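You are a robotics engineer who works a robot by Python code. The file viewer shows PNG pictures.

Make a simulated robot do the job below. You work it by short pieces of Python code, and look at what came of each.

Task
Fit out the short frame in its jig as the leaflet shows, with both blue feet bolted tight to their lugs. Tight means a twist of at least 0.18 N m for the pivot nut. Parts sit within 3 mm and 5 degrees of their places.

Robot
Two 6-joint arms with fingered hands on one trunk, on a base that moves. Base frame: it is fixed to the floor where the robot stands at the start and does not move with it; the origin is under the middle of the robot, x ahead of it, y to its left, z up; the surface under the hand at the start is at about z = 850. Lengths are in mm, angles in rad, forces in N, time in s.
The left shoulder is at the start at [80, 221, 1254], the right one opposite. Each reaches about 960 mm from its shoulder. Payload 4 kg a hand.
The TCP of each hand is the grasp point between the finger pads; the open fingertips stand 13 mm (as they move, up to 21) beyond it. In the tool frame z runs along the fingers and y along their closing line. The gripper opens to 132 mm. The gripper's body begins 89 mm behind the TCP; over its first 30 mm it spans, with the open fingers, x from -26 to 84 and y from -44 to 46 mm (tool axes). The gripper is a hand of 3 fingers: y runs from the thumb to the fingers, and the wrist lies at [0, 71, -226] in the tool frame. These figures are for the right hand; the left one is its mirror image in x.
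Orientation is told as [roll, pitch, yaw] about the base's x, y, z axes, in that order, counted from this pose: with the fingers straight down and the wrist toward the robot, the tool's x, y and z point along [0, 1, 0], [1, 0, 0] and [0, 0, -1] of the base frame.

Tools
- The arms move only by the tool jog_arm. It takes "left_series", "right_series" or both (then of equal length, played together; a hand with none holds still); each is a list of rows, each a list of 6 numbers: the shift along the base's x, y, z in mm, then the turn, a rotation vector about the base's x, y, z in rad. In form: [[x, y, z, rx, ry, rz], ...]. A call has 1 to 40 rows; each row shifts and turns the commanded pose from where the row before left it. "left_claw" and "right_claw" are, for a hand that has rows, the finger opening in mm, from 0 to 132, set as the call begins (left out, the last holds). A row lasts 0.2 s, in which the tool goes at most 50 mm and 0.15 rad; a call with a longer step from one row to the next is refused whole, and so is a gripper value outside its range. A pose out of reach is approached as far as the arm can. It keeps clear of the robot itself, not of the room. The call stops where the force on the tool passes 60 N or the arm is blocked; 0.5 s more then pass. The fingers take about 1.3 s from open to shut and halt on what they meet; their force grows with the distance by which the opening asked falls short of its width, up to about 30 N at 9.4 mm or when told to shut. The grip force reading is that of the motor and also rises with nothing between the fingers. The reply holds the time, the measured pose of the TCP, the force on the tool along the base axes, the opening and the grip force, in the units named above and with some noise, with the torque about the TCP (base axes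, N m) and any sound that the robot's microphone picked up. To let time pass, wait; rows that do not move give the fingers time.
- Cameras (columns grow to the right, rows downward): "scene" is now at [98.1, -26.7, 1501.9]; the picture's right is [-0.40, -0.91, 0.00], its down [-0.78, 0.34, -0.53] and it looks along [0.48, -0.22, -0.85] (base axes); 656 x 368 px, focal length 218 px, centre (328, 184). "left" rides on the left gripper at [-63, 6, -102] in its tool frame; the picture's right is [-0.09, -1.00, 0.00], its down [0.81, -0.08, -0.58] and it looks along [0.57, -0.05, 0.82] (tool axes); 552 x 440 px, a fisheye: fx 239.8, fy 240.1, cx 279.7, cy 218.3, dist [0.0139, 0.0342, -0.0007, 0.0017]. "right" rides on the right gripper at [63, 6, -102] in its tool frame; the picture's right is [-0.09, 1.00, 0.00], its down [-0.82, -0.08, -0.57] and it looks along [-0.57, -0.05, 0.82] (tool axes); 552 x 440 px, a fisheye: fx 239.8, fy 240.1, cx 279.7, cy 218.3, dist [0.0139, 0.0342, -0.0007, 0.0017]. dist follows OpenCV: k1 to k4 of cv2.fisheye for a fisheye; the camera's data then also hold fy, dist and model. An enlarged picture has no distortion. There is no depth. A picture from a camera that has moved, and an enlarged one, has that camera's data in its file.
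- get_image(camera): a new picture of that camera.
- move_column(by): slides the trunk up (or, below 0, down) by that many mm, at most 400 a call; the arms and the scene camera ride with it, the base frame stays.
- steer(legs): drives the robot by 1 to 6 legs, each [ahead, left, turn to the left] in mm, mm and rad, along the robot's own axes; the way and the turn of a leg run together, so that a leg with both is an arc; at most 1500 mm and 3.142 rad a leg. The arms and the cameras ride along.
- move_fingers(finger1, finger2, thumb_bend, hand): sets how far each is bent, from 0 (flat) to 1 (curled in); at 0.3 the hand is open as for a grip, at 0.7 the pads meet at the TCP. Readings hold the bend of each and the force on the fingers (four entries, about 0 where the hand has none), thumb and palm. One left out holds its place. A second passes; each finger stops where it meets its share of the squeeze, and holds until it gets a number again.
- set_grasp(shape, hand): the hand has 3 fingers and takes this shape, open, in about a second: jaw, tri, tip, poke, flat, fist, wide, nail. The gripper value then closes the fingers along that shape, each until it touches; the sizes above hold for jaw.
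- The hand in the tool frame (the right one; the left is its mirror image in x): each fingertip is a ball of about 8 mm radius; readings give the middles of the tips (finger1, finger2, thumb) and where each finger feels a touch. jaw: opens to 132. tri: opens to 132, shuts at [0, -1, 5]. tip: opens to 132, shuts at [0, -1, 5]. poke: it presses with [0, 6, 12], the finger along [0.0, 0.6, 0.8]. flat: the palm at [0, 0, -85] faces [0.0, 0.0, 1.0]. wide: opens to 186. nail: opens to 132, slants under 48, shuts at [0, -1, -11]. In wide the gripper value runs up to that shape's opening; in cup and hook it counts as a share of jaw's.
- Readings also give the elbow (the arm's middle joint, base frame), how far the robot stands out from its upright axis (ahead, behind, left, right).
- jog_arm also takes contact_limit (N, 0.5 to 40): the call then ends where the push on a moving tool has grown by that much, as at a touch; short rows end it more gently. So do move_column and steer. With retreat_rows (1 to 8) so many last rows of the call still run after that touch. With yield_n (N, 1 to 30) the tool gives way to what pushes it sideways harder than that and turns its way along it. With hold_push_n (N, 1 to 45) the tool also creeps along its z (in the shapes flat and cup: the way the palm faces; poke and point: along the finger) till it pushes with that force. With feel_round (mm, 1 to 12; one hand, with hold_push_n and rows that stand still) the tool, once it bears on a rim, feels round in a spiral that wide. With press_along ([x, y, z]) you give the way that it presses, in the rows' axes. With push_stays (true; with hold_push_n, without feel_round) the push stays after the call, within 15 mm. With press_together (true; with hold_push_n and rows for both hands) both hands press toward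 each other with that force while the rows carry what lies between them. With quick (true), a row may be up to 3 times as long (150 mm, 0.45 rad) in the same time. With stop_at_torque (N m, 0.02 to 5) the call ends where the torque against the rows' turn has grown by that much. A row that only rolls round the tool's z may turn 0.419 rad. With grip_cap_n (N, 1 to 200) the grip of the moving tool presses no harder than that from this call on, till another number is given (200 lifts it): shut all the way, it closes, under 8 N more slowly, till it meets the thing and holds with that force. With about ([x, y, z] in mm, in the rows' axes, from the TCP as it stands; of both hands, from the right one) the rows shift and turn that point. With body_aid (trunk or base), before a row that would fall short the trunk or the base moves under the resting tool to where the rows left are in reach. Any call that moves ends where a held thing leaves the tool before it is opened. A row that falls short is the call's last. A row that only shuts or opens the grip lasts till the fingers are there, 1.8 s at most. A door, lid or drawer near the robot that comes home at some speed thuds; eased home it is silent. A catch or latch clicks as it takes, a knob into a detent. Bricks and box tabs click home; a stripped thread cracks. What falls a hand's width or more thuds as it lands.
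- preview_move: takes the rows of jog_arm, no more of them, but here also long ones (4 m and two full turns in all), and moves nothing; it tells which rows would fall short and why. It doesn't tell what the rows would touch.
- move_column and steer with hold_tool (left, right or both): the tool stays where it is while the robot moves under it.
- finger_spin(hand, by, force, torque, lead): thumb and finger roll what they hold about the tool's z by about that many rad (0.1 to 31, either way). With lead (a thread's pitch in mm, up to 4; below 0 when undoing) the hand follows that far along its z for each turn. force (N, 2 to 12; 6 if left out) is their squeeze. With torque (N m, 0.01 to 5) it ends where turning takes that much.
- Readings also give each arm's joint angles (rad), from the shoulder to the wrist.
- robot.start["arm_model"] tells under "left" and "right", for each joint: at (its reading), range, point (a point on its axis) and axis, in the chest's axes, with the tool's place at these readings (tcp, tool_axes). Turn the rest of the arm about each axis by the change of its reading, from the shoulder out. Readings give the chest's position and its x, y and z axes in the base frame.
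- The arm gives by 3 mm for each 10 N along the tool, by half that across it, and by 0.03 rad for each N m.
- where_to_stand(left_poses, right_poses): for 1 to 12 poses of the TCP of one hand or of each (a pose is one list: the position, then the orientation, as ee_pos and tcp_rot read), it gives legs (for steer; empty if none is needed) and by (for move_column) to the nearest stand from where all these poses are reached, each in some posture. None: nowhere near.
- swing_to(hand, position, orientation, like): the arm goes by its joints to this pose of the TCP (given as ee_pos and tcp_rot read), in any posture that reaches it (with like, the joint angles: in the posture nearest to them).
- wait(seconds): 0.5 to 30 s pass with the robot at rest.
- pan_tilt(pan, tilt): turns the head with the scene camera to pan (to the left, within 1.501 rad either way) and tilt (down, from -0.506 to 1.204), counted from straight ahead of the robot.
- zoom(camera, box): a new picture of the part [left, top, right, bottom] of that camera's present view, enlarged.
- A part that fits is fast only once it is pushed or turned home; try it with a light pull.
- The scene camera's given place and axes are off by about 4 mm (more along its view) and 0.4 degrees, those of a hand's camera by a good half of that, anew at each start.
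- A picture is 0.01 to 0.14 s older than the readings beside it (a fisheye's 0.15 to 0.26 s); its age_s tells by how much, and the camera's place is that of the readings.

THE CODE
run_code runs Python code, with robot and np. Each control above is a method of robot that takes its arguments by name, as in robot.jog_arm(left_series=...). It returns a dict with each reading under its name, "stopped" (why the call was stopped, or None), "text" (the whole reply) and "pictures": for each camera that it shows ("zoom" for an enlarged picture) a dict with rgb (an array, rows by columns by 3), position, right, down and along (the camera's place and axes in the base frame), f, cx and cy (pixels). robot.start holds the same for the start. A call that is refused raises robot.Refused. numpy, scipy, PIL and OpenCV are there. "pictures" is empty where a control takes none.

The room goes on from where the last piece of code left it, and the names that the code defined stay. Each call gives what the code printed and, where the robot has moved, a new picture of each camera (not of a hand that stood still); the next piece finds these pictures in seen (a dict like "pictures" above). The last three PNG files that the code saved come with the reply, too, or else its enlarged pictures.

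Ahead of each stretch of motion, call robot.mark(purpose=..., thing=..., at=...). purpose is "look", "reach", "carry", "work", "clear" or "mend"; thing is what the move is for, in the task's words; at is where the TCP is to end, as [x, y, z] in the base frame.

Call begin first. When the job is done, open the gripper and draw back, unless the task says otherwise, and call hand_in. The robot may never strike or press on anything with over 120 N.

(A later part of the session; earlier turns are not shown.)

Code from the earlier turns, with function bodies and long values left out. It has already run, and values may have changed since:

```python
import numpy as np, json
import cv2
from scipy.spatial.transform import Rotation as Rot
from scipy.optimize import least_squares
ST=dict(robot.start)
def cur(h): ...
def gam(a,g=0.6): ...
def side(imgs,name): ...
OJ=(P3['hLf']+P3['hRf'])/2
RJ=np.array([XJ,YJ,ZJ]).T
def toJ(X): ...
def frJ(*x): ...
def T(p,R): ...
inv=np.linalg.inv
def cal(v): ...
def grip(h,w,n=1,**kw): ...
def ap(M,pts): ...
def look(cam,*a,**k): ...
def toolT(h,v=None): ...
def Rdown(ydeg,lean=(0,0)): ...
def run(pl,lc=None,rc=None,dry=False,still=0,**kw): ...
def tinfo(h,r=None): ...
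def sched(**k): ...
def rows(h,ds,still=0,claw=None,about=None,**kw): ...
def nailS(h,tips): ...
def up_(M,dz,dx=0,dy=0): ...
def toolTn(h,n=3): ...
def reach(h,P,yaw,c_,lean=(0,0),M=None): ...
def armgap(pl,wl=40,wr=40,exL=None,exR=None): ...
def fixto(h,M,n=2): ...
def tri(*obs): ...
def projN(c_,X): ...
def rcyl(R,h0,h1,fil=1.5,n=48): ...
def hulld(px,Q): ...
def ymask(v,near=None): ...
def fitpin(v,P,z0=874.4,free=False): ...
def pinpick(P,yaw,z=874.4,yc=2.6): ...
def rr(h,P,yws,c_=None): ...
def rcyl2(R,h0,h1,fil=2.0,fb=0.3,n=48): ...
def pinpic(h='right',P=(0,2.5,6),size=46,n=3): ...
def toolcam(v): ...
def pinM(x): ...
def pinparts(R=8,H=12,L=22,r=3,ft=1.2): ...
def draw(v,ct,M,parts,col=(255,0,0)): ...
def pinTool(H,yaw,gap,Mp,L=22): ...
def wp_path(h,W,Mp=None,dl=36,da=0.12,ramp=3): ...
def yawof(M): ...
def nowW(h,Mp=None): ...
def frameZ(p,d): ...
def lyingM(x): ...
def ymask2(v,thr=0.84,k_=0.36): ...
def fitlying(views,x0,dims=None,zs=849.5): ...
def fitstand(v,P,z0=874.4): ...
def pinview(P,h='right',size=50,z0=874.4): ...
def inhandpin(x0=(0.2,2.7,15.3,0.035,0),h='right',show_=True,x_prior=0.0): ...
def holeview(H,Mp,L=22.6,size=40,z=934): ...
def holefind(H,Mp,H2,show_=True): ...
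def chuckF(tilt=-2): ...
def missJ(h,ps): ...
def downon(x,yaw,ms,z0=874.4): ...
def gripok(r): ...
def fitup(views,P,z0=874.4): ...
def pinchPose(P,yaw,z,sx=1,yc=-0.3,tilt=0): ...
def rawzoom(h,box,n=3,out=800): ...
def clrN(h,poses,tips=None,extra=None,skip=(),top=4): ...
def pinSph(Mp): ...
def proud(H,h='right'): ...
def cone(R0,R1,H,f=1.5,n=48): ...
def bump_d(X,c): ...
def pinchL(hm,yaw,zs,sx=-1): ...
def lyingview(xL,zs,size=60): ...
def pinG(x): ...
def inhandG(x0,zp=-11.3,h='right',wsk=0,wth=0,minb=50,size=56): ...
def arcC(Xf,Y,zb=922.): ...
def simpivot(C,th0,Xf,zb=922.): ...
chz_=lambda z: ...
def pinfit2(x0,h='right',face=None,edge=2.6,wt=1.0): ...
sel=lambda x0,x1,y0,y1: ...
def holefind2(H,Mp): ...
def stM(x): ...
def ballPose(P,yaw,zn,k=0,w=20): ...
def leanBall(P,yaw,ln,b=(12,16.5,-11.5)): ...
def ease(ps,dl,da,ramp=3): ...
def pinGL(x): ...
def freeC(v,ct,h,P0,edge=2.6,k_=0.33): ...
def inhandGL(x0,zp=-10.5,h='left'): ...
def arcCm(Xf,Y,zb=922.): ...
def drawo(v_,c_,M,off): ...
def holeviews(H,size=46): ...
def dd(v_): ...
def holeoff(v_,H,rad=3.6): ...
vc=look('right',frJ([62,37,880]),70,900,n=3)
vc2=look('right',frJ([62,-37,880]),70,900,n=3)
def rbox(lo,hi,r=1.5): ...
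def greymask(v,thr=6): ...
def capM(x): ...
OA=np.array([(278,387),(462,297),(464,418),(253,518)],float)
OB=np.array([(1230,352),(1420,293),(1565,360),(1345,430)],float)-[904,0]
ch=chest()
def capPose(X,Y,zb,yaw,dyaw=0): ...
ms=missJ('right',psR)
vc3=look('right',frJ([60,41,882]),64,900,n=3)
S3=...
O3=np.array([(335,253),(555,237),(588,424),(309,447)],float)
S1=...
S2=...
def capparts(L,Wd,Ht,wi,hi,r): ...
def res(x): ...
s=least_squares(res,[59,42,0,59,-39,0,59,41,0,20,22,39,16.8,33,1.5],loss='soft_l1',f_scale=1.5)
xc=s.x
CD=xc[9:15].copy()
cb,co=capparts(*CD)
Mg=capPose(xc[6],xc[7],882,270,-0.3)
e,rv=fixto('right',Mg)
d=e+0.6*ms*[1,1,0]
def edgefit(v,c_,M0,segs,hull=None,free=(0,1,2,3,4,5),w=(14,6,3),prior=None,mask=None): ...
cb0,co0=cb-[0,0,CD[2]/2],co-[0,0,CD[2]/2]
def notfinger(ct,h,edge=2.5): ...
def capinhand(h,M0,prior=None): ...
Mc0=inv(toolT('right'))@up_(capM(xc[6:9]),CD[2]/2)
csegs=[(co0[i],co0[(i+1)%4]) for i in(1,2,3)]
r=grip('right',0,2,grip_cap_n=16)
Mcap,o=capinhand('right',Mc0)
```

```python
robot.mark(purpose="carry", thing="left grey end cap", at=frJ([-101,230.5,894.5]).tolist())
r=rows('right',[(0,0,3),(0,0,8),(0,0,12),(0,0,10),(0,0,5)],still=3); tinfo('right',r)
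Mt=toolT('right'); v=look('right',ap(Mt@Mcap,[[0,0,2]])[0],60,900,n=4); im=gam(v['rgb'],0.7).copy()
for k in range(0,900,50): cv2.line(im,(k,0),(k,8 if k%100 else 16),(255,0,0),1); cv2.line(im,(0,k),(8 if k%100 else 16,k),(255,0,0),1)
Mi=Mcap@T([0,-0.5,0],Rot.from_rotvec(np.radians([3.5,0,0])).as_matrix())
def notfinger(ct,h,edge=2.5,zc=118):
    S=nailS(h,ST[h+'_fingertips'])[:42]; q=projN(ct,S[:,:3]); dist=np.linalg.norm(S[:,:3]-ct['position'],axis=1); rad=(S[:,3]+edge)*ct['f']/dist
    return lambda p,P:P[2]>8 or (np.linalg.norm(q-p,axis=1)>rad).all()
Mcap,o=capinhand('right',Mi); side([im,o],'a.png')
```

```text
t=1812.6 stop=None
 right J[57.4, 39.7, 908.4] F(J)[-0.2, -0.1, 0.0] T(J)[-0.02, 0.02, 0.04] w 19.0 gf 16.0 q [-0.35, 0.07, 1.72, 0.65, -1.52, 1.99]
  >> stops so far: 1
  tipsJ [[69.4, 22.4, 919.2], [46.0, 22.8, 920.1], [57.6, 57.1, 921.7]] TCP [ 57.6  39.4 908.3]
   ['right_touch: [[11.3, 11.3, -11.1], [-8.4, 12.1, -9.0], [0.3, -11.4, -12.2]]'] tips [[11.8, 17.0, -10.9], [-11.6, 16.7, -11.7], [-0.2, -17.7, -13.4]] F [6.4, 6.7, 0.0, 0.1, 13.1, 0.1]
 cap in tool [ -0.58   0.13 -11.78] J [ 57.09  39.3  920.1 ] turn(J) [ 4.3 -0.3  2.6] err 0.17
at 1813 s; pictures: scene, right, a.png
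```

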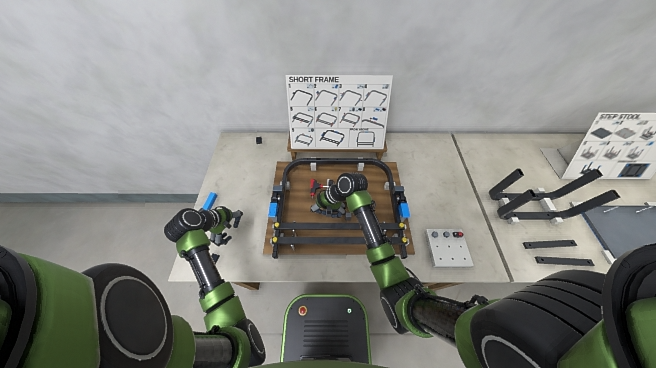

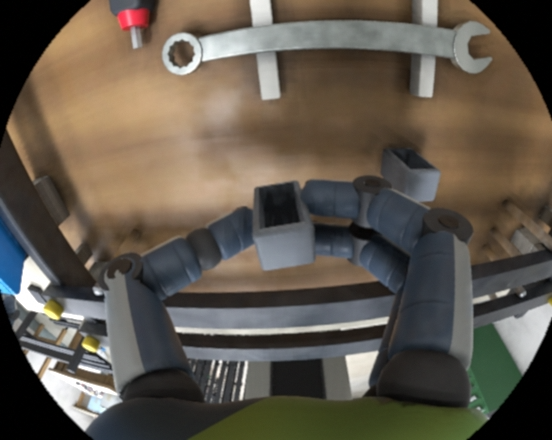

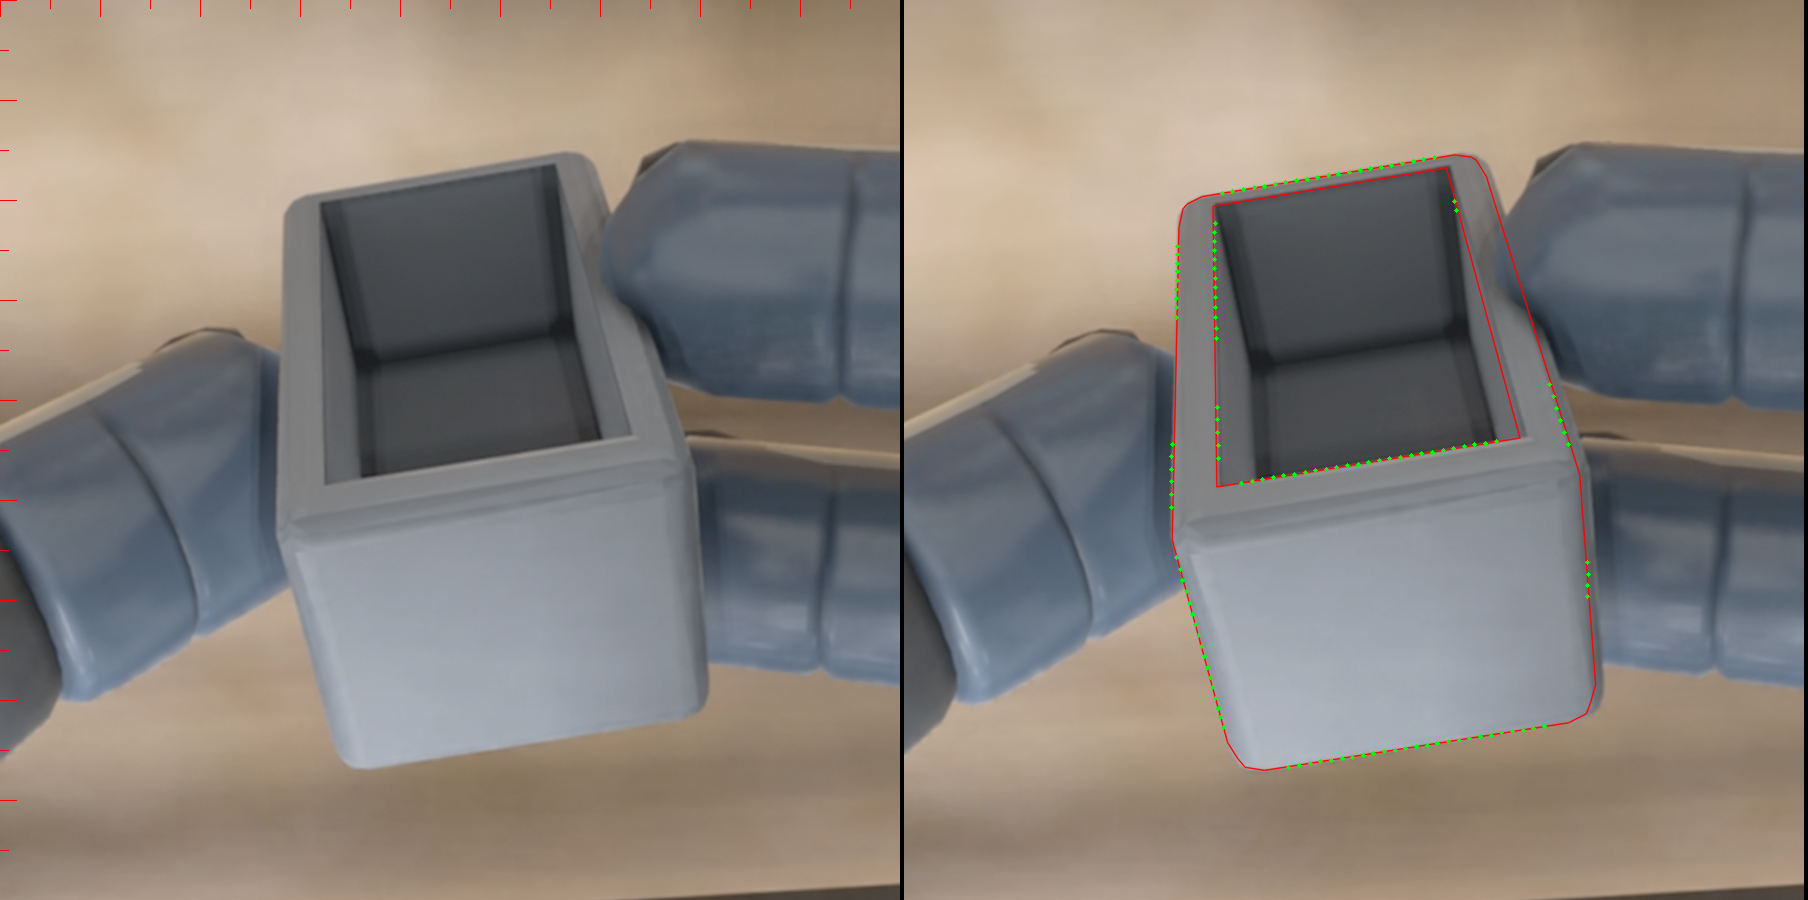

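```python
def capfitpts(ct,M0,O_,S_):
    def MM(x): return M0@T(x[:3],Rot.from_rotvec(x[3:]).as_matrix())
    s=least_squares(lambda x:np.r_[hulld(projN(ct,ap(MM(x),cb0)),np.array(S_,float)),(projN(ct,ap(MM(x),co0))-np.array(O_,float)).ravel()],np.zeros(6),loss='soft_l1',f_scale=1.5,x_scale=[1,1,1,.03,.03,.03]); print(' rms',np.sqrt(np.mean(s.fun**2)).round(2)); return MM(s.x)
ct=toolcam(v)
Mcap=capfitpts(ct,Mcap,[(320,204),(555,164),(634,437),(325,484)],[(284,215),(280,370),(277,530),(305,635),(337,752),(360,769),(530,741),(695,714),(709,690),(702,575),(693,465),(660,360),(597,175),(572,153),(440,174),(303,196)])
def capJ(W): print('  cap J',toJ(W[:3,3]).round(2),'turn',np.degrees(Rot.from_matrix(RJ.T@W[:3,:3]).as_rotvec()).round(1))
print(Mcap[:3,3].round(2)); capJ(toolTn('right')@Mcap); side([draw(v,ct,Mcap,[cb0,co0])],'a.png')
def capTool(X,Y,z,Mc_): return T(frJ([X,Y,z]),RJ)@inv(Mc_)
for X in(-135,-101): print(reach('right',None,270,ch,M=capTool(X,230.6,906,Mcap)))
MG_=Mcap@T([0,0,0],Rot.from_matrix(RJ.T@Rdown(270)).as_matrix())
W0=nowW('right',MG_); print(W0)
psR=wp_path('right',[W0,[50,48,975,272],[-10,110,1000,271],[-90,190,992,270],[-128,226,950,270],[-128,230.6,906,270]],MG_,dl=26,ramp=3)
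capS=np.c_[ap(Mcap,[[x,y,z] for x in(-6,6) for y in(-7,7) for z in(-16,0,16)]),[5]*12]
print(len(psR)); clrN('right',psR,extra=capS,top=5); print(min(armgap(sched(right=(psR,0),left=([cur('left')],0))))); run({'right':psR},dry=True)
```

```text
rms 2.28
[  0.28   0.4  -13.02]
  cap J [ 57.94  39.03 921.34] turn [4.6 0.2 2.4]
(0.34, [-1.07, 0.04, 0.0, 1.72, 0.27, -1.21, 2.67])
(0.41, [-1.0, 0.09, 0.0, 1.67, 0.31, -1.22, 2.59])
[ 57.94  39.03 921.34 272.37]
19
 clear right [('tubeL', (3.6, 18, 0)), ('bar1', (24.1, 0, 20)), ('capR', (32.1, 0, 5)), ('table', (34.1, 18, 59)), ('pinnL', (35.0, 18, 49))]
50
 right: 18 rows, ik err 0.0000, margins [0.8  0.51 0.58 2.22 0.37 0.32], end q [-1.06  0.05  0.    1.72  0.27 -1.21  2.66], elbow zmin 1094
every row is in reach
at 1813 s; pictures: scene, a.png
```

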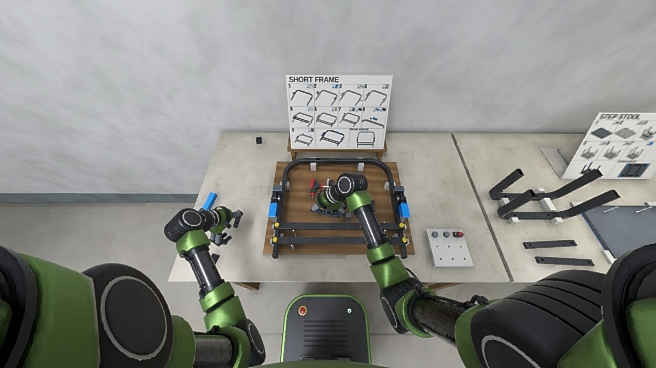

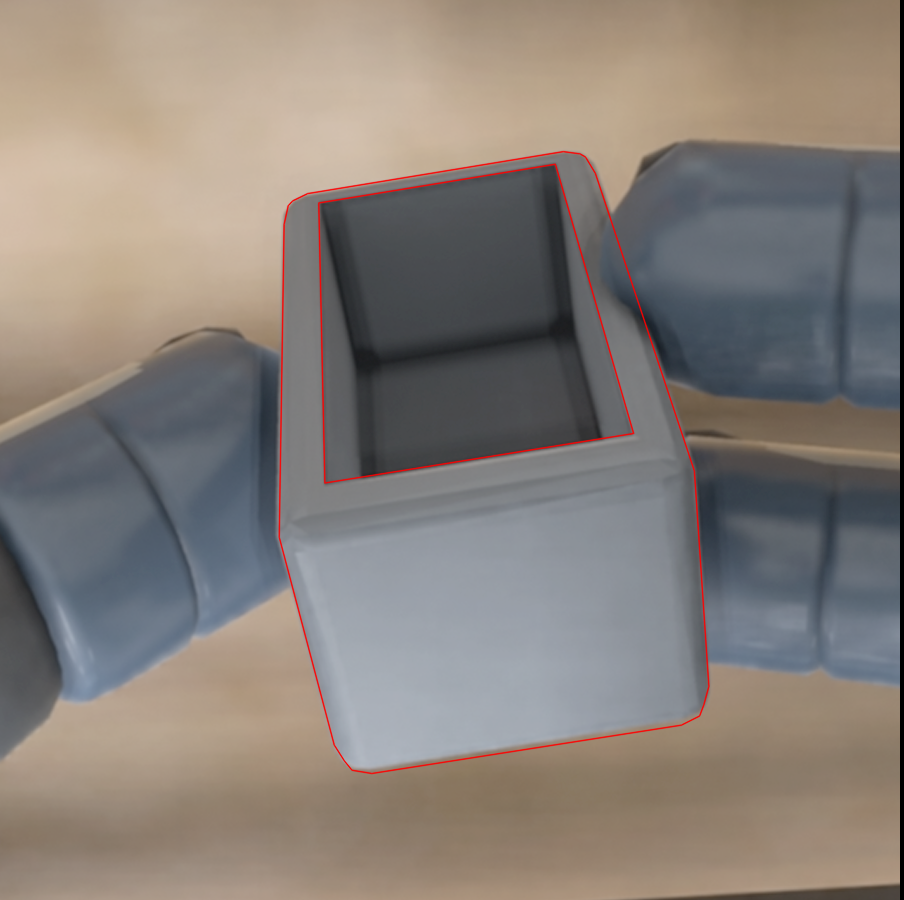

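```python
r=run({'right':psR},still=3); tinfo('right',r); ms=missJ('right',psR)
def tubeparts(Yc,Xe=-110.5,zc=906.,L=18.): 
    P=[]
    for sy in(-1,1):
        for sz in(-1,1):
            for a in np.linspace(0,np.pi/2,4):
                for X in(Xe,Xe+L): P.append([X,Yc+sy*(5+3*np.cos(a)),zc+sz*(13+3*np.sin(a))])
    return np.array(P)
def capviews(h,o,Yc):
    Mt=toolTn(h); W=Mt@Mcap; capJ(W); P=frJ([-114,Yc,906]); va=look(h,P,64,900,n=4); vb=look(o,P,64,900,n=4); Wa=toolT(h,va)@Mcap
    ims=[]
    for v_,W_ in((va,Wa),(vb,W)):
        im=draw(v_,cal(v_),W_,[cb0,co0]); hp=cv2.convexHull(projN(cal(v_),tubeparts(Yc)@RJ.T+OJ).astype(np.float32))[:,0]; cv2.polylines(im,[np.round((hp-0.5)*8).astype(np.int32)],True,(0,255,0),1,cv2.LINE_AA,3); ims.append(im)
    side(ims,'a.png'); return va,vb,Wa,W
va,vb,Wa,W=capviews('right','left',230.6)
```

```text
right: 18 rows, ik err 0.0000, margins [0.8  0.51 0.58 2.22 0.37 0.32], end q [-1.06  0.05  0.    1.72  0.27 -1.21  2.66], elbow zmin 1094
t=1816.9 stop=None
 right J[-127.6, 230.8, 892.1] F(J)[-0.6, 0.1, -0.6] T(J)[-0.02, 0.02, 0.0] w 18.5 gf 15.4 q [-1.07, 0.05, 1.72, 0.27, -1.21, 2.66]
  >> stops so far: 1
  right J [-127.6  230.8  892.1]  miss(J) [ 0.9  0.5 -1. ] rot miss [-1. -0.  5.]
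  tipsJ [[-116.5, 215.5, 906.1], [-140.5, 215.4, 905.6], [-126.8, 249.5, 904.3]] TCP [-127.3  230.7  892.4]
   ['right_touch: [[11.4, 11.3, -11.6], [-8.3, 12.6, -6.9], [0.6, -11.0, -12.1]]'] tips [[11.6, 15.8, -12.3], [-12.4, 16.9, -11.9], [-0.2, -17.7, -13.4]] F [6.6, 6.7, 0.1, 0.0, 13.1, 0.1]
  cap J [-127.11  231.39  905.45] turn [-0.1 -0.1  0.2]
at 1817 s; pictures: scene, right, a.png
```

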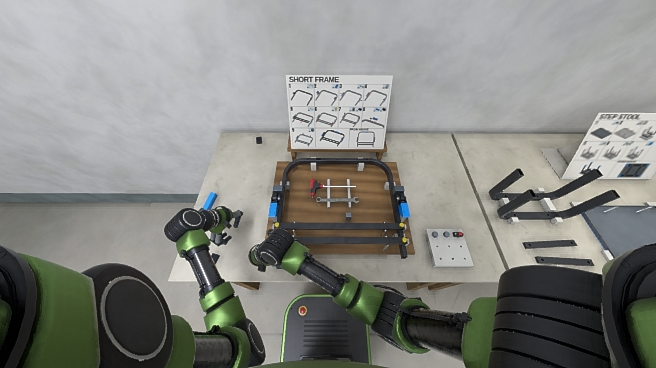

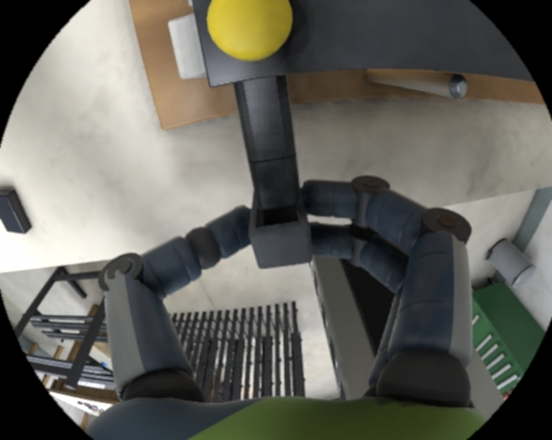

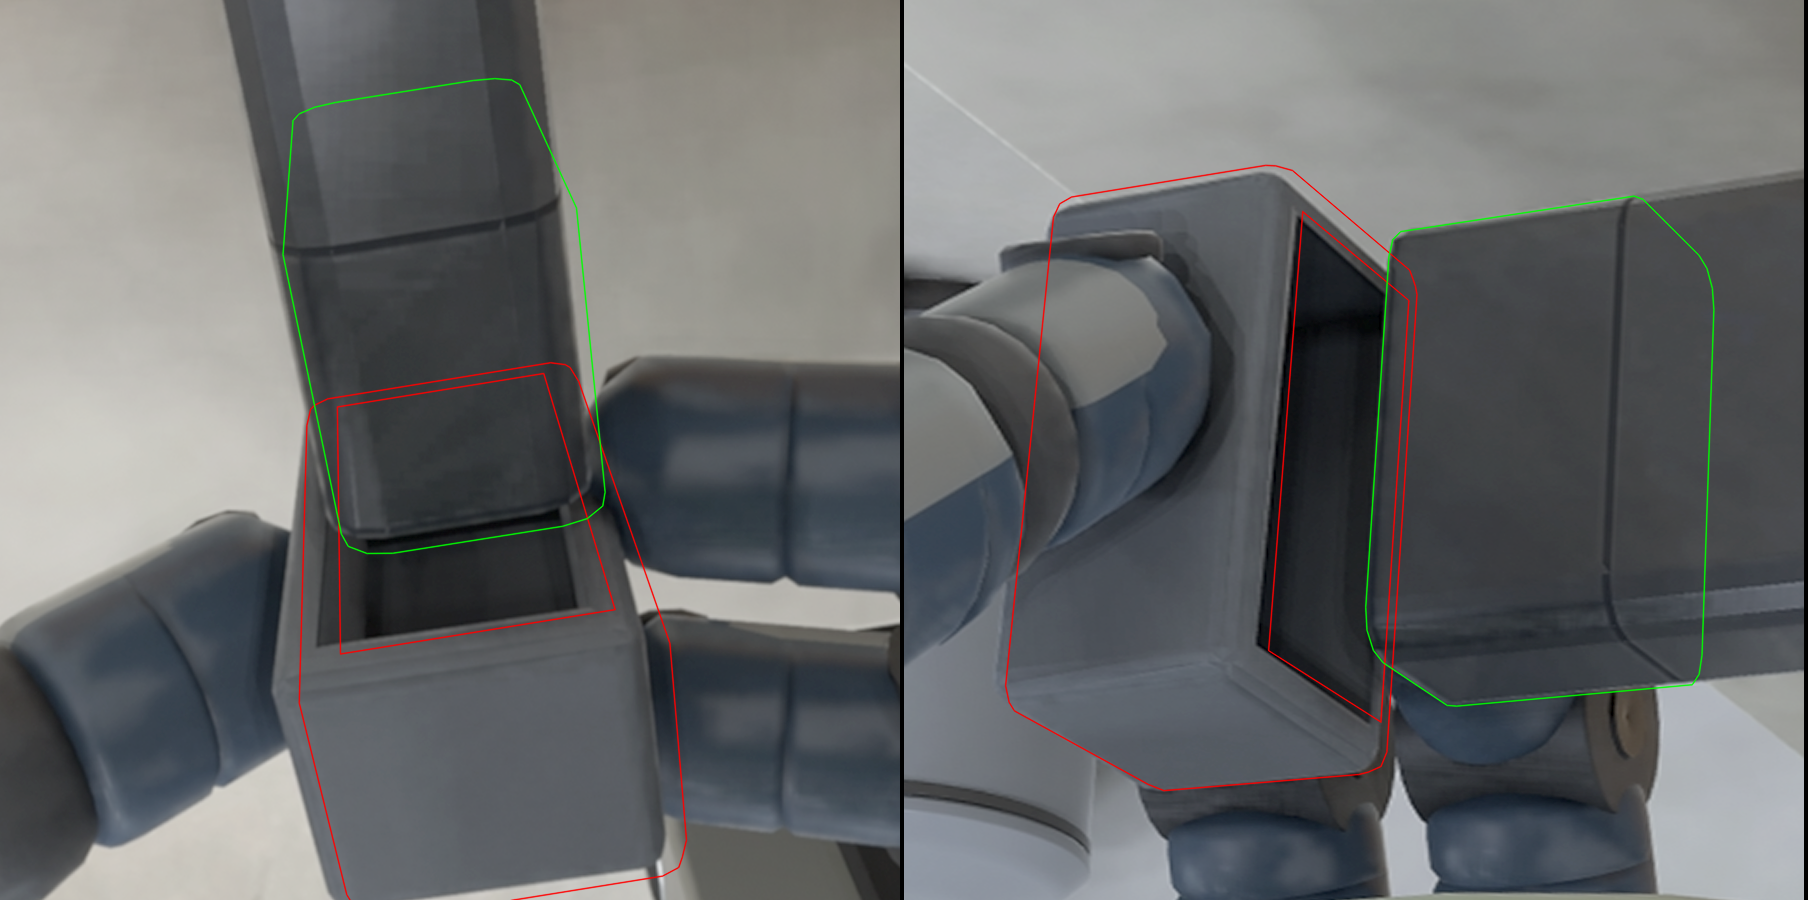

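```python
def ticks(im):
    im=im.copy()
    for k in range(0,im.shape[0],50): cv2.line(im,(k,0),(k,8 if k%100 else 16),(255,0,0),1); cv2.line(im,(0,k),(8 if k%100 else 16,k),(255,0,0),1)
    return im
def bright(v,g=2.2): return np.clip(255*(np.clip(v['rgb'].astype(np.float32)*g/255,0,1))**0.6,0,255).astype(np.uint8)
va=look('right',frJ([-118,231,912]),56,900,n=8); vb=look('left',frJ([-116,231,906]),64,900,n=6)
side([ticks(bright(va,2.6)),ticks(bright(vb,2.2))],'a.png')
```

```text
at 1817 s; pictures: a.png
```

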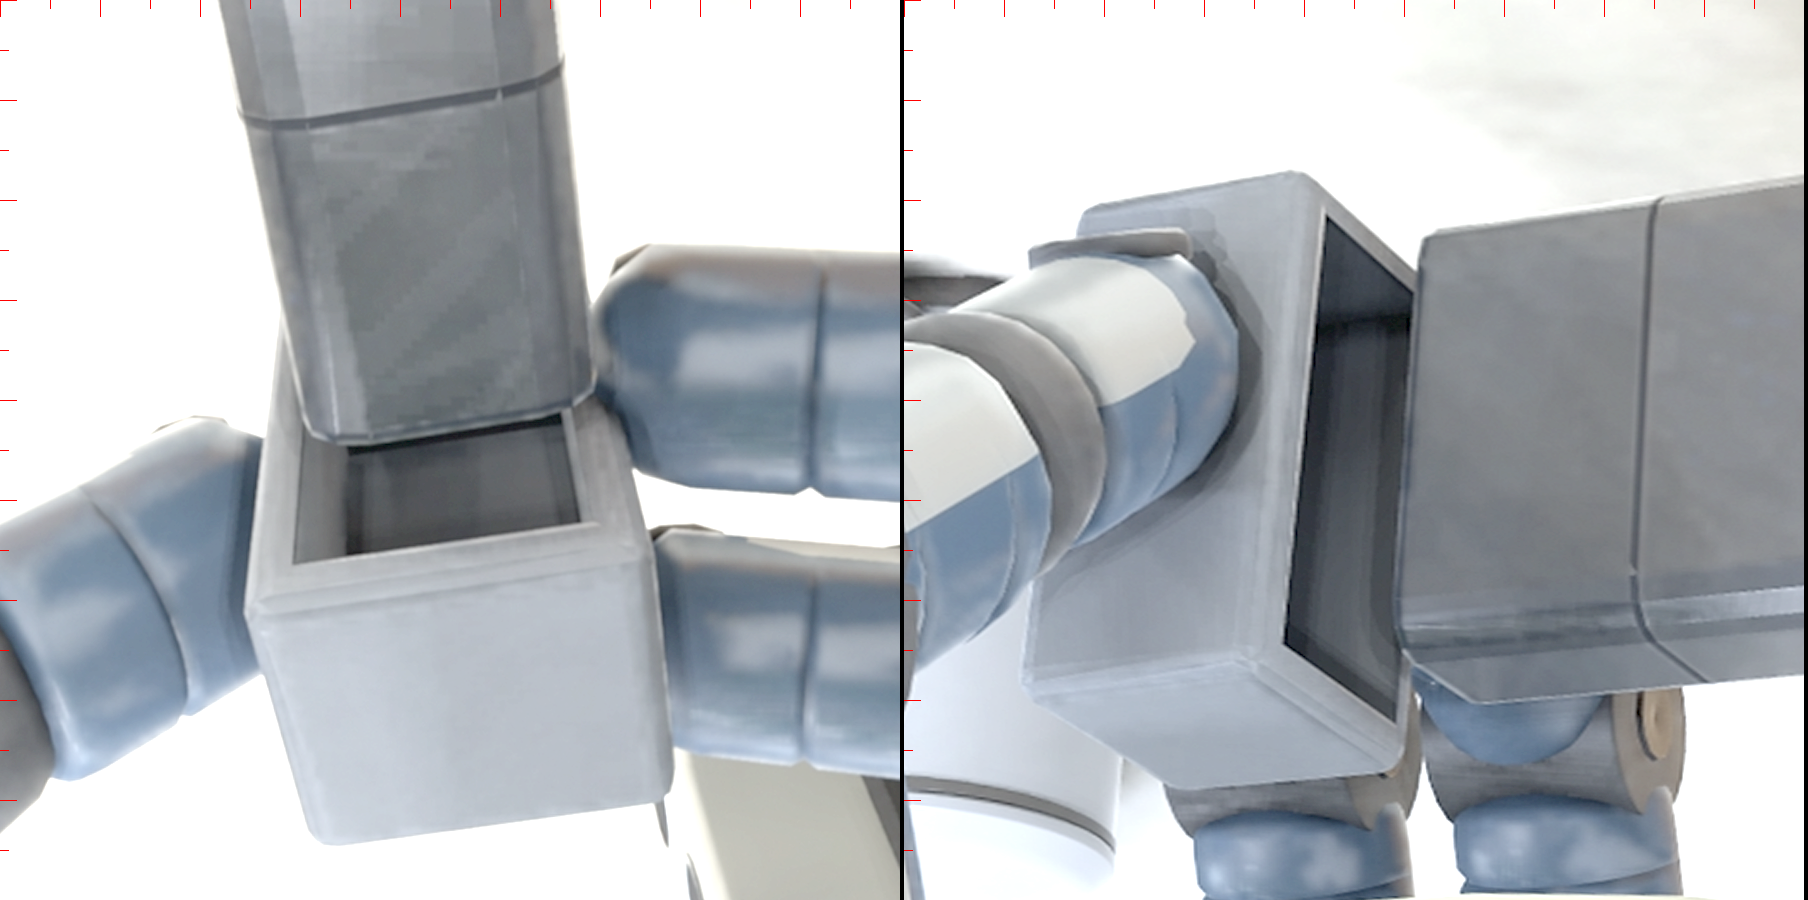

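```python
def shiftcam(c_,d): c2=dict(c_); c2['position']=np.array(c_['position'])+RJ@d; return c2
def jointcap(va,vb,A_,B_,W0,Yc):
    tb=tubeparts(Yc,L=45)@RJ.T+OJ; ca,cb_=cal(va),cal(vb)
    def MM(x): return T(W0[:3,3]+RJ@x[:3],RJ@Rot.from_rotvec(x[3:6]).as_matrix())
    def res(x):
        M=MM(x); o=[]
        for c_,D,d in((ca,A_,x[6:9]),(cb_,B_,x[9:12])):
            c2=shiftcam(c_,d); pc=projN(c2,ap(M,co0))
            o+=[hulld(projN(c2,ap(M,cb0)),np.array(D['sil'],float)),hulld(projN(c2,tb),np.array(D['tube'],float))]+[1.3*(pc[k]-p) for k,p in D['op'].items()]+[d/1.0]
            if D.get('ope'): o.append(hulld(pc,np.array(D['ope'],float)))
        return np.concatenate(o)
    s=least_squares(res,np.zeros(12),loss='soft_l1',f_scale=1.5,x_scale=[1,1,1,.03,.03,.03]+[1]*6); M=MM(s.x); capJ(M); print('  cams',s.x[6:].round(1),'rms',np.sqrt(np.mean(s.fun**2)).round(2),'opening middle - tube end',(toJ(ap(M,[[CD[0]/2,0,0]])[0])-[-110.5,Yc,906]).round(2))
    ims=[]
    for v_,c_,d in((va,ca,s.x[6:9]),(vb,cb_,s.x[9:12])):
        c2=shiftcam(c_,d); im=bright(v_).copy()
        for P_,col in((ap(M,cb0),(255,0,0)),(ap(M,co0),(255,0,0)),(tb,(0,200,0))): cv2.polylines(im,[np.round((cv2.convexHull(projN(c2,P_).astype(np.float32))[:,0]-0.5)*8).astype(np.int32)],True,col,1,cv2.LINE_AA,3)
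        ims.append(im)
    side(ims,'a.png'); return M,s.x
sh=lambda L_:[(x-904,y) for x,y in L_]
A_=dict(op={3:(292,565),2:(598,522)},ope=[(304,415)],sil=[(270,420),(257,510),(246,605),(275,720),(306,825),(335,844),(490,823),(650,802),(673,770),(662,650),(650,535)],tube=[(221,10),(240,118),(283,320),(299,395),(560,10),(582,250),(594,370),(350,444),(450,429),(555,412)])
B_=dict(op={0:(1326-904,214),3:(1283-904,644),2:(1395-904,723)},sil=sh([(1095,208),(1190,189),(1290,172),(1315,183),(1412,268),(1024,675),(1030,600),(1100,738),(1190,789),(1290,781),(1380,771)]),tube=sh([(1440,232),(1640,200),(1795,177),(1420,255),(1410,440),(1399,610),(1420,664),(1462,696),(1490,703),(1690,685),(1795,675)]))
Wf,xj=jointcap(va,vb,A_,B_,W,230.6)
```

```text
cap J [-127.83  231.53  905.75] turn [-2.3  0.1  0.7]
  cams [-0.6 -0.7  1.2  1.7  3.4  1.5] rms 2.66 opening middle - tube end [-7.25  1.04 -0.27]
at 1817 s; pictures: a.png
```

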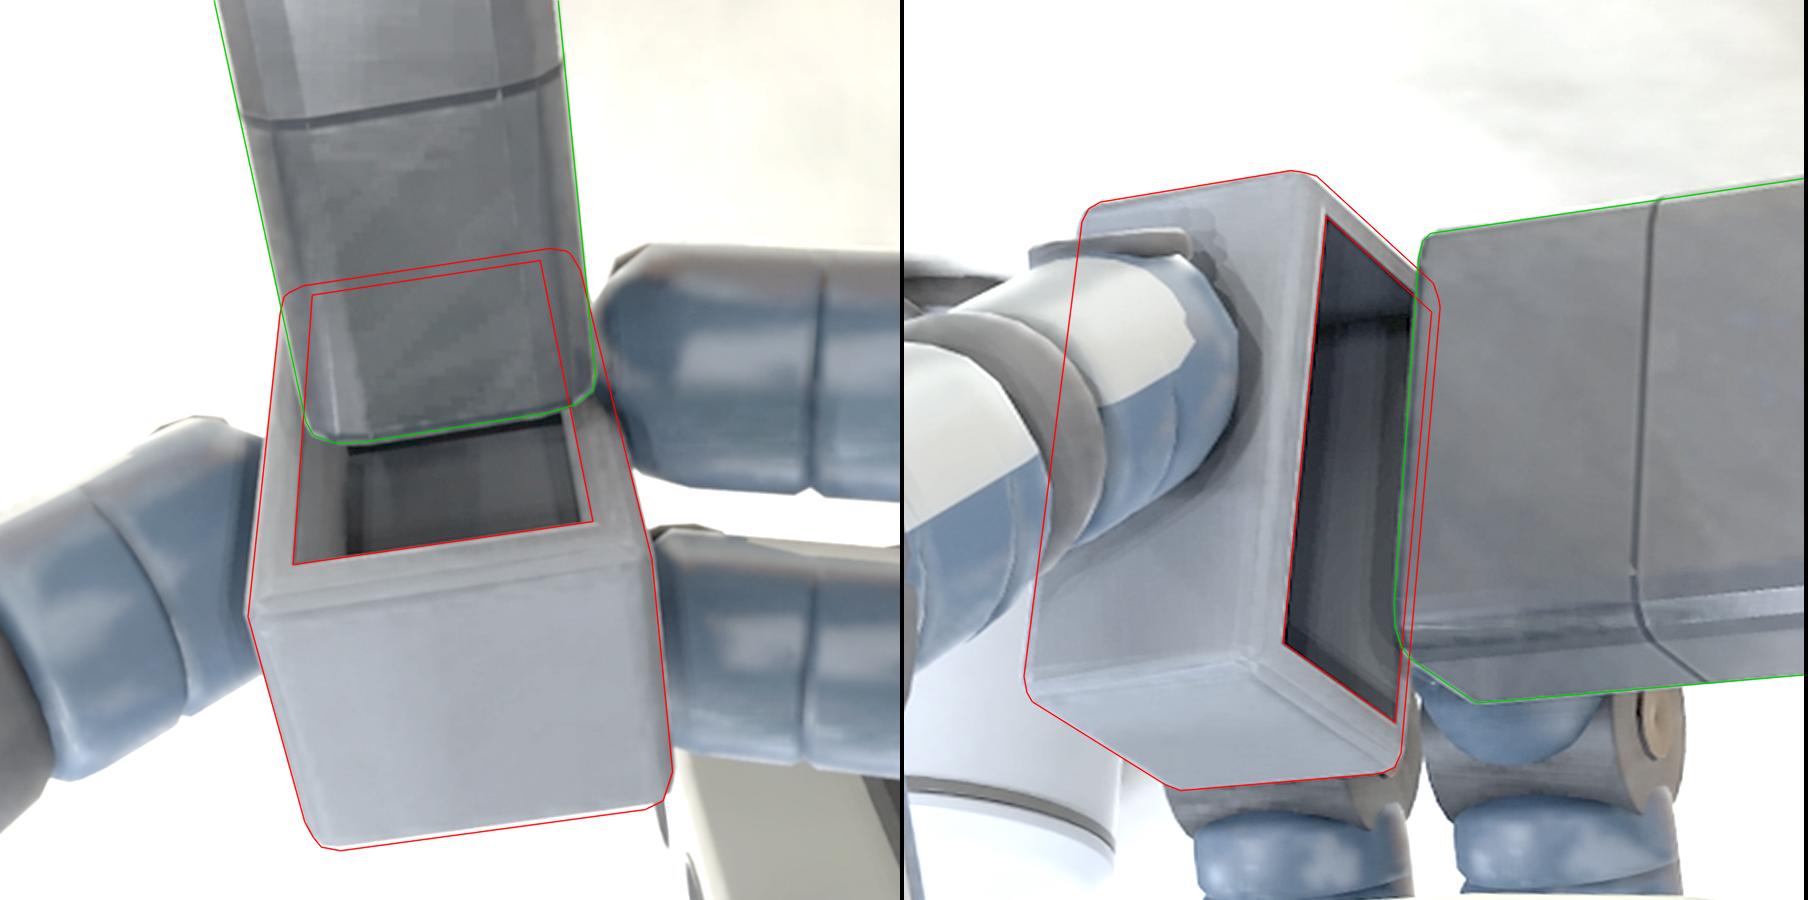

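```python
Wp=toolTn('right'); Mcap=inv(Wp)@Wf; print(Mcap[:3,3].round(2))
rv=-Rot.from_matrix(RJ.T@Wf[:3,:3]).as_rotvec(); d=np.array([4.8,-0.95,0.25])
r=rows('right',[(*(d*0.5),*(rv*0.5))]*2,still=3,about=Wf[:3,3]); tinfo('right',r)
W=toolTn('right')@Mcap; capJ(W)
va=look('right',frJ([-116,231,912]),56,900,n=8); vb=look('left',frJ([-116,231,906]),64,900,n=6)
side([ticks(bright(va,2.6)),ticks(bright(vb,2.2))],'a.png')
```

```text
[ -0.44   0.32 -13.33]
t=1818.0 stop=None
 right J[-123.3, 230.0, 891.8] F(J)[-1.5, 0.6, -0.8] T(J)[0.02, -0.01, 0.0] w 18.5 gf 15.9 q [-1.05, 0.03, 1.73, 0.3, -1.17, 2.64]
  >> stops so far: 1
  tipsJ [[-112.3, 214.3, 905.3], [-136.3, 214.6, 904.7], [-122.2, 248.4, 904.9]] TCP [-122.9  230.2  892.2]
   ['right_touch: [[11.0, 10.9, -12.2], [-8.1, 12.1, -6.6], [-0.9, -10.8, -11.8]]'] tips [[11.6, 15.8, -12.3], [-12.4, 16.9, -11.9], [-0.2, -17.7, -13.4]] F [6.6, 6.7, 0.0, 0.1, 13.0, 0.0]
  cap J [-123.45  230.49  905.55] turn [ 0.1 -0.2 -0.2]
at 1818 s; pictures: scene, right, a.png
```

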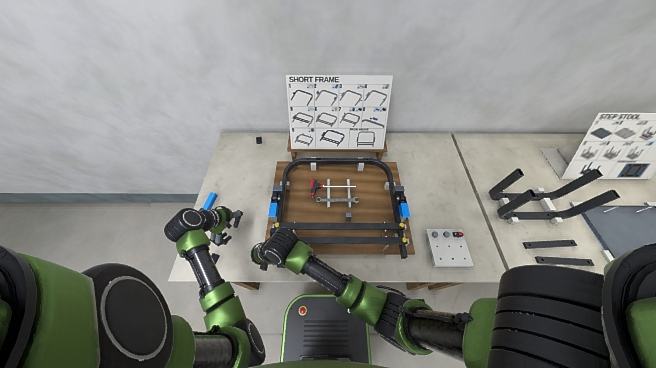

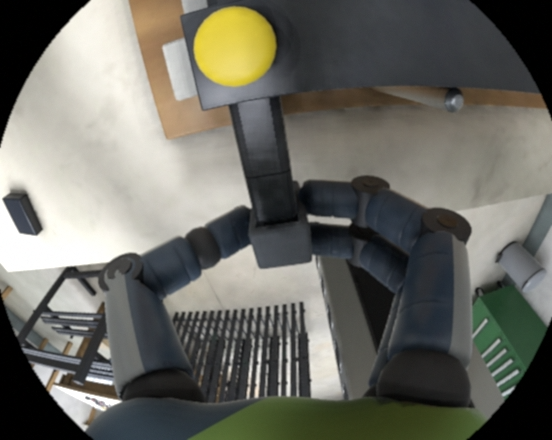

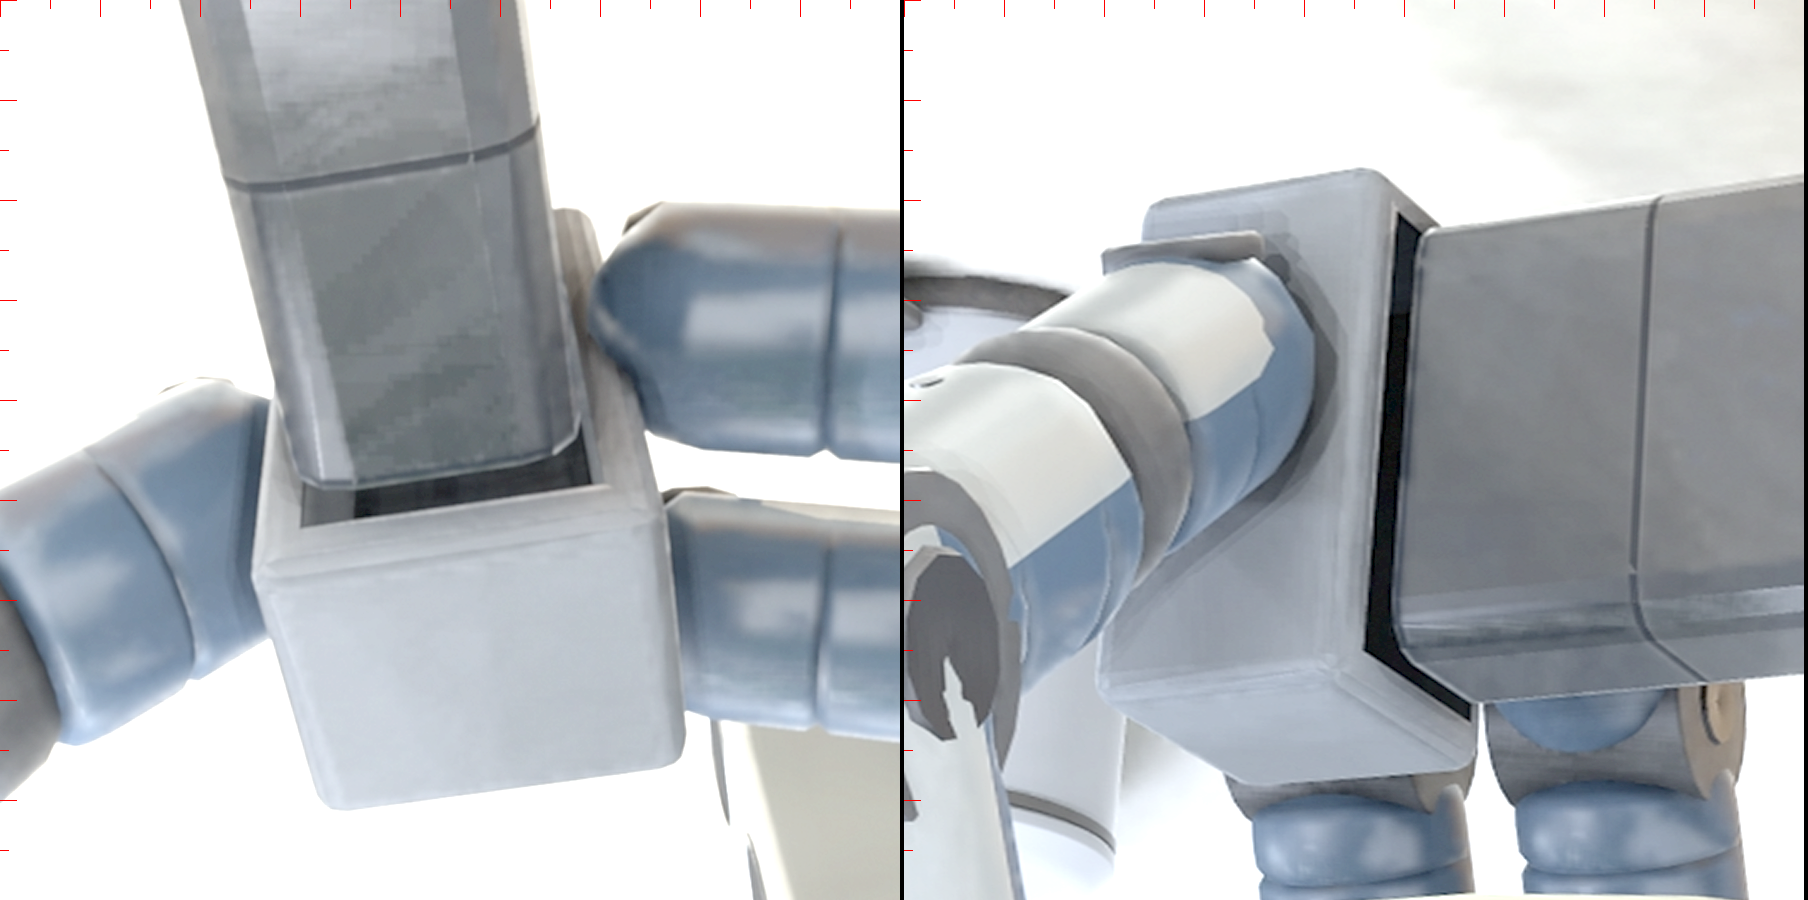

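```python
A_=dict(op={3:(301,527),2:(607,485)},sil=[(268,410),(253,570),(285,690),(316,793),(345,809),(500,788),(665,766),(684,738),(674,620),(663,505),(592,220),(565,208)],tube=[(182,10),(222,175),(262,335),(293,455),(527,10),(540,125),(578,405),(345,488),(450,471),(545,455)])
B_=dict(op={0:(1396-904,206),3:(1364-904,649),2:(1470-904,721)},sil=sh([(1160,201),(1260,184),(1358,168),(1380,177),(1436,224),(1146,215),(1098,680),(1100,640),(1170,738),(1260,784),(1360,777),(1455,768)]),tube=sh([(1440,232),(1640,200),(1795,177),(1420,255),(1410,440),(1399,610),(1420,664),(1462,696),(1490,703),(1690,685),(1795,675)]))
Wf,xj=jointcap(va,vb,A_,B_,W,230.6)
```

```text
cap J [-122.82  230.26  905.54] turn [ 0.  -0.2 -0.5]
  cams [-0.  -0.9  1.2  1.5  3.1  1.4] rms 2.67 opening middle - tube end [-2.25 -0.43 -0.43]
at 1818 s; pictures: a.png
```

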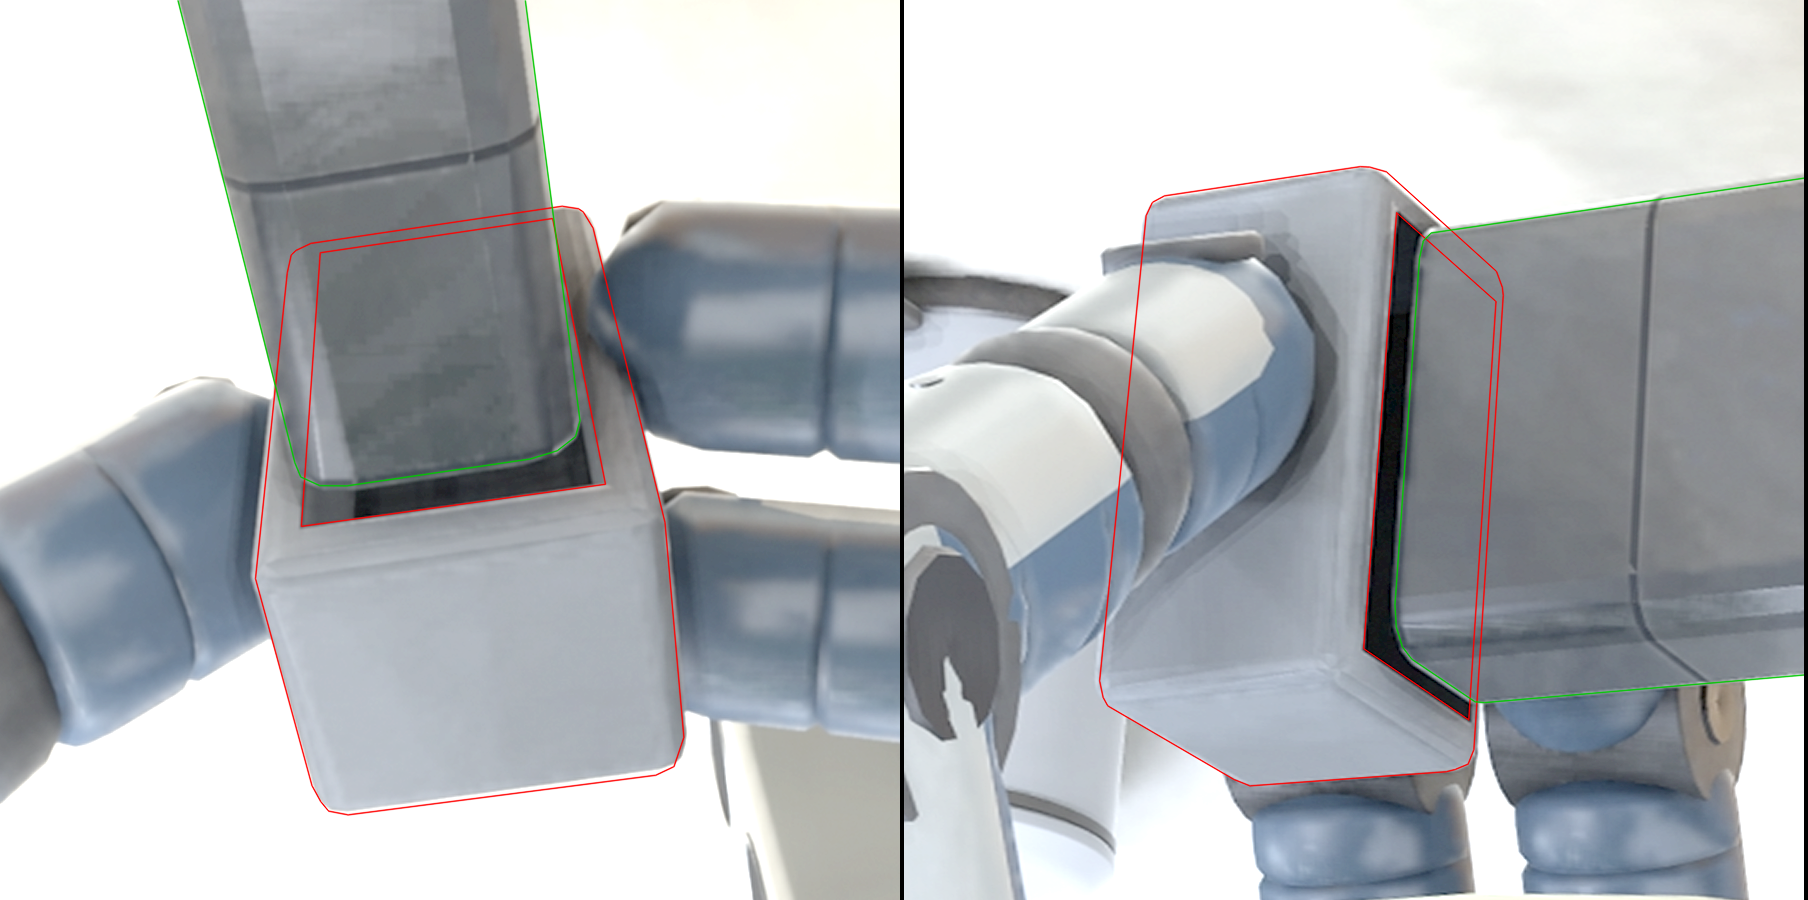

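```python
robot.mark(purpose="work", thing="left grey end cap", at=capTool(-103,230.6,906,Mcap)[:3,3].round(1).tolist())
X0=toJ(cur('right')[0])[0]
r=rows('right',[(0.8,0.45,0.5,0,0,0.006),(1,0,0),(1,0,0),(1.2,0,0),(1.5,0,0),(2,0,0),(2.5,0,0),(2.5,0,0),(2.5,0,0),(2,0,0),(1.5,0,0),(1.5,0,0),(1.5,0,0)],contact_limit=4); tinfo('right',r); print('went',toJ(cur('right')[0])[0]-X0)
va=look('right',frJ([-106,231,912]),56,900,n=4); vb=look('left',frJ([-106,231,906]),64,900,n=4)
side([ticks(bright(va,2.0)),ticks(bright(vb,2.0))],'a.png')
```

```text
t=1820.9 stop=stopped in row 12 (right hand): the force on the tool changed by as much as was asked; the commanded pose now lies on the row's line, as far along as the tool got
 right J[-107.9, 231.2, 894.9] F(J)[-0.1, 1.1, -1.1] T(J)[0.03, -0.02, 0.0] w 18.4 gf 16.2 q [-1.01, 0.05, 1.71, 0.31, -1.18, 2.61]
  >> heard: snap | stops so far: 1 | stopped in row 12 (right hand): the force on the tool changed by as much as was asked; the commanded pose now lies on the row's line, as far along as the tool got
  tipsJ [[-96.8, 215.0, 907.8], [-120.8, 215.2, 907.2], [-106.8, 248.8, 906.3]] TCP [-107.3  230.9  894.7]
   ['right_touch: [[10.9, 11.2, -11.2], [-8.3, 12.4, -7.9], [-0.3, -11.2, -11.0]]'] tips [[11.6, 15.8, -12.3], [-12.4, 16.9, -11.9], [-0.4, -17.4, -12.3]] F [6.4, 6.7, 0.1, 0.0, 13.6, 0.1]
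went 15.38521497725307
at 1821 s; pictures: scene, right, a.png
```

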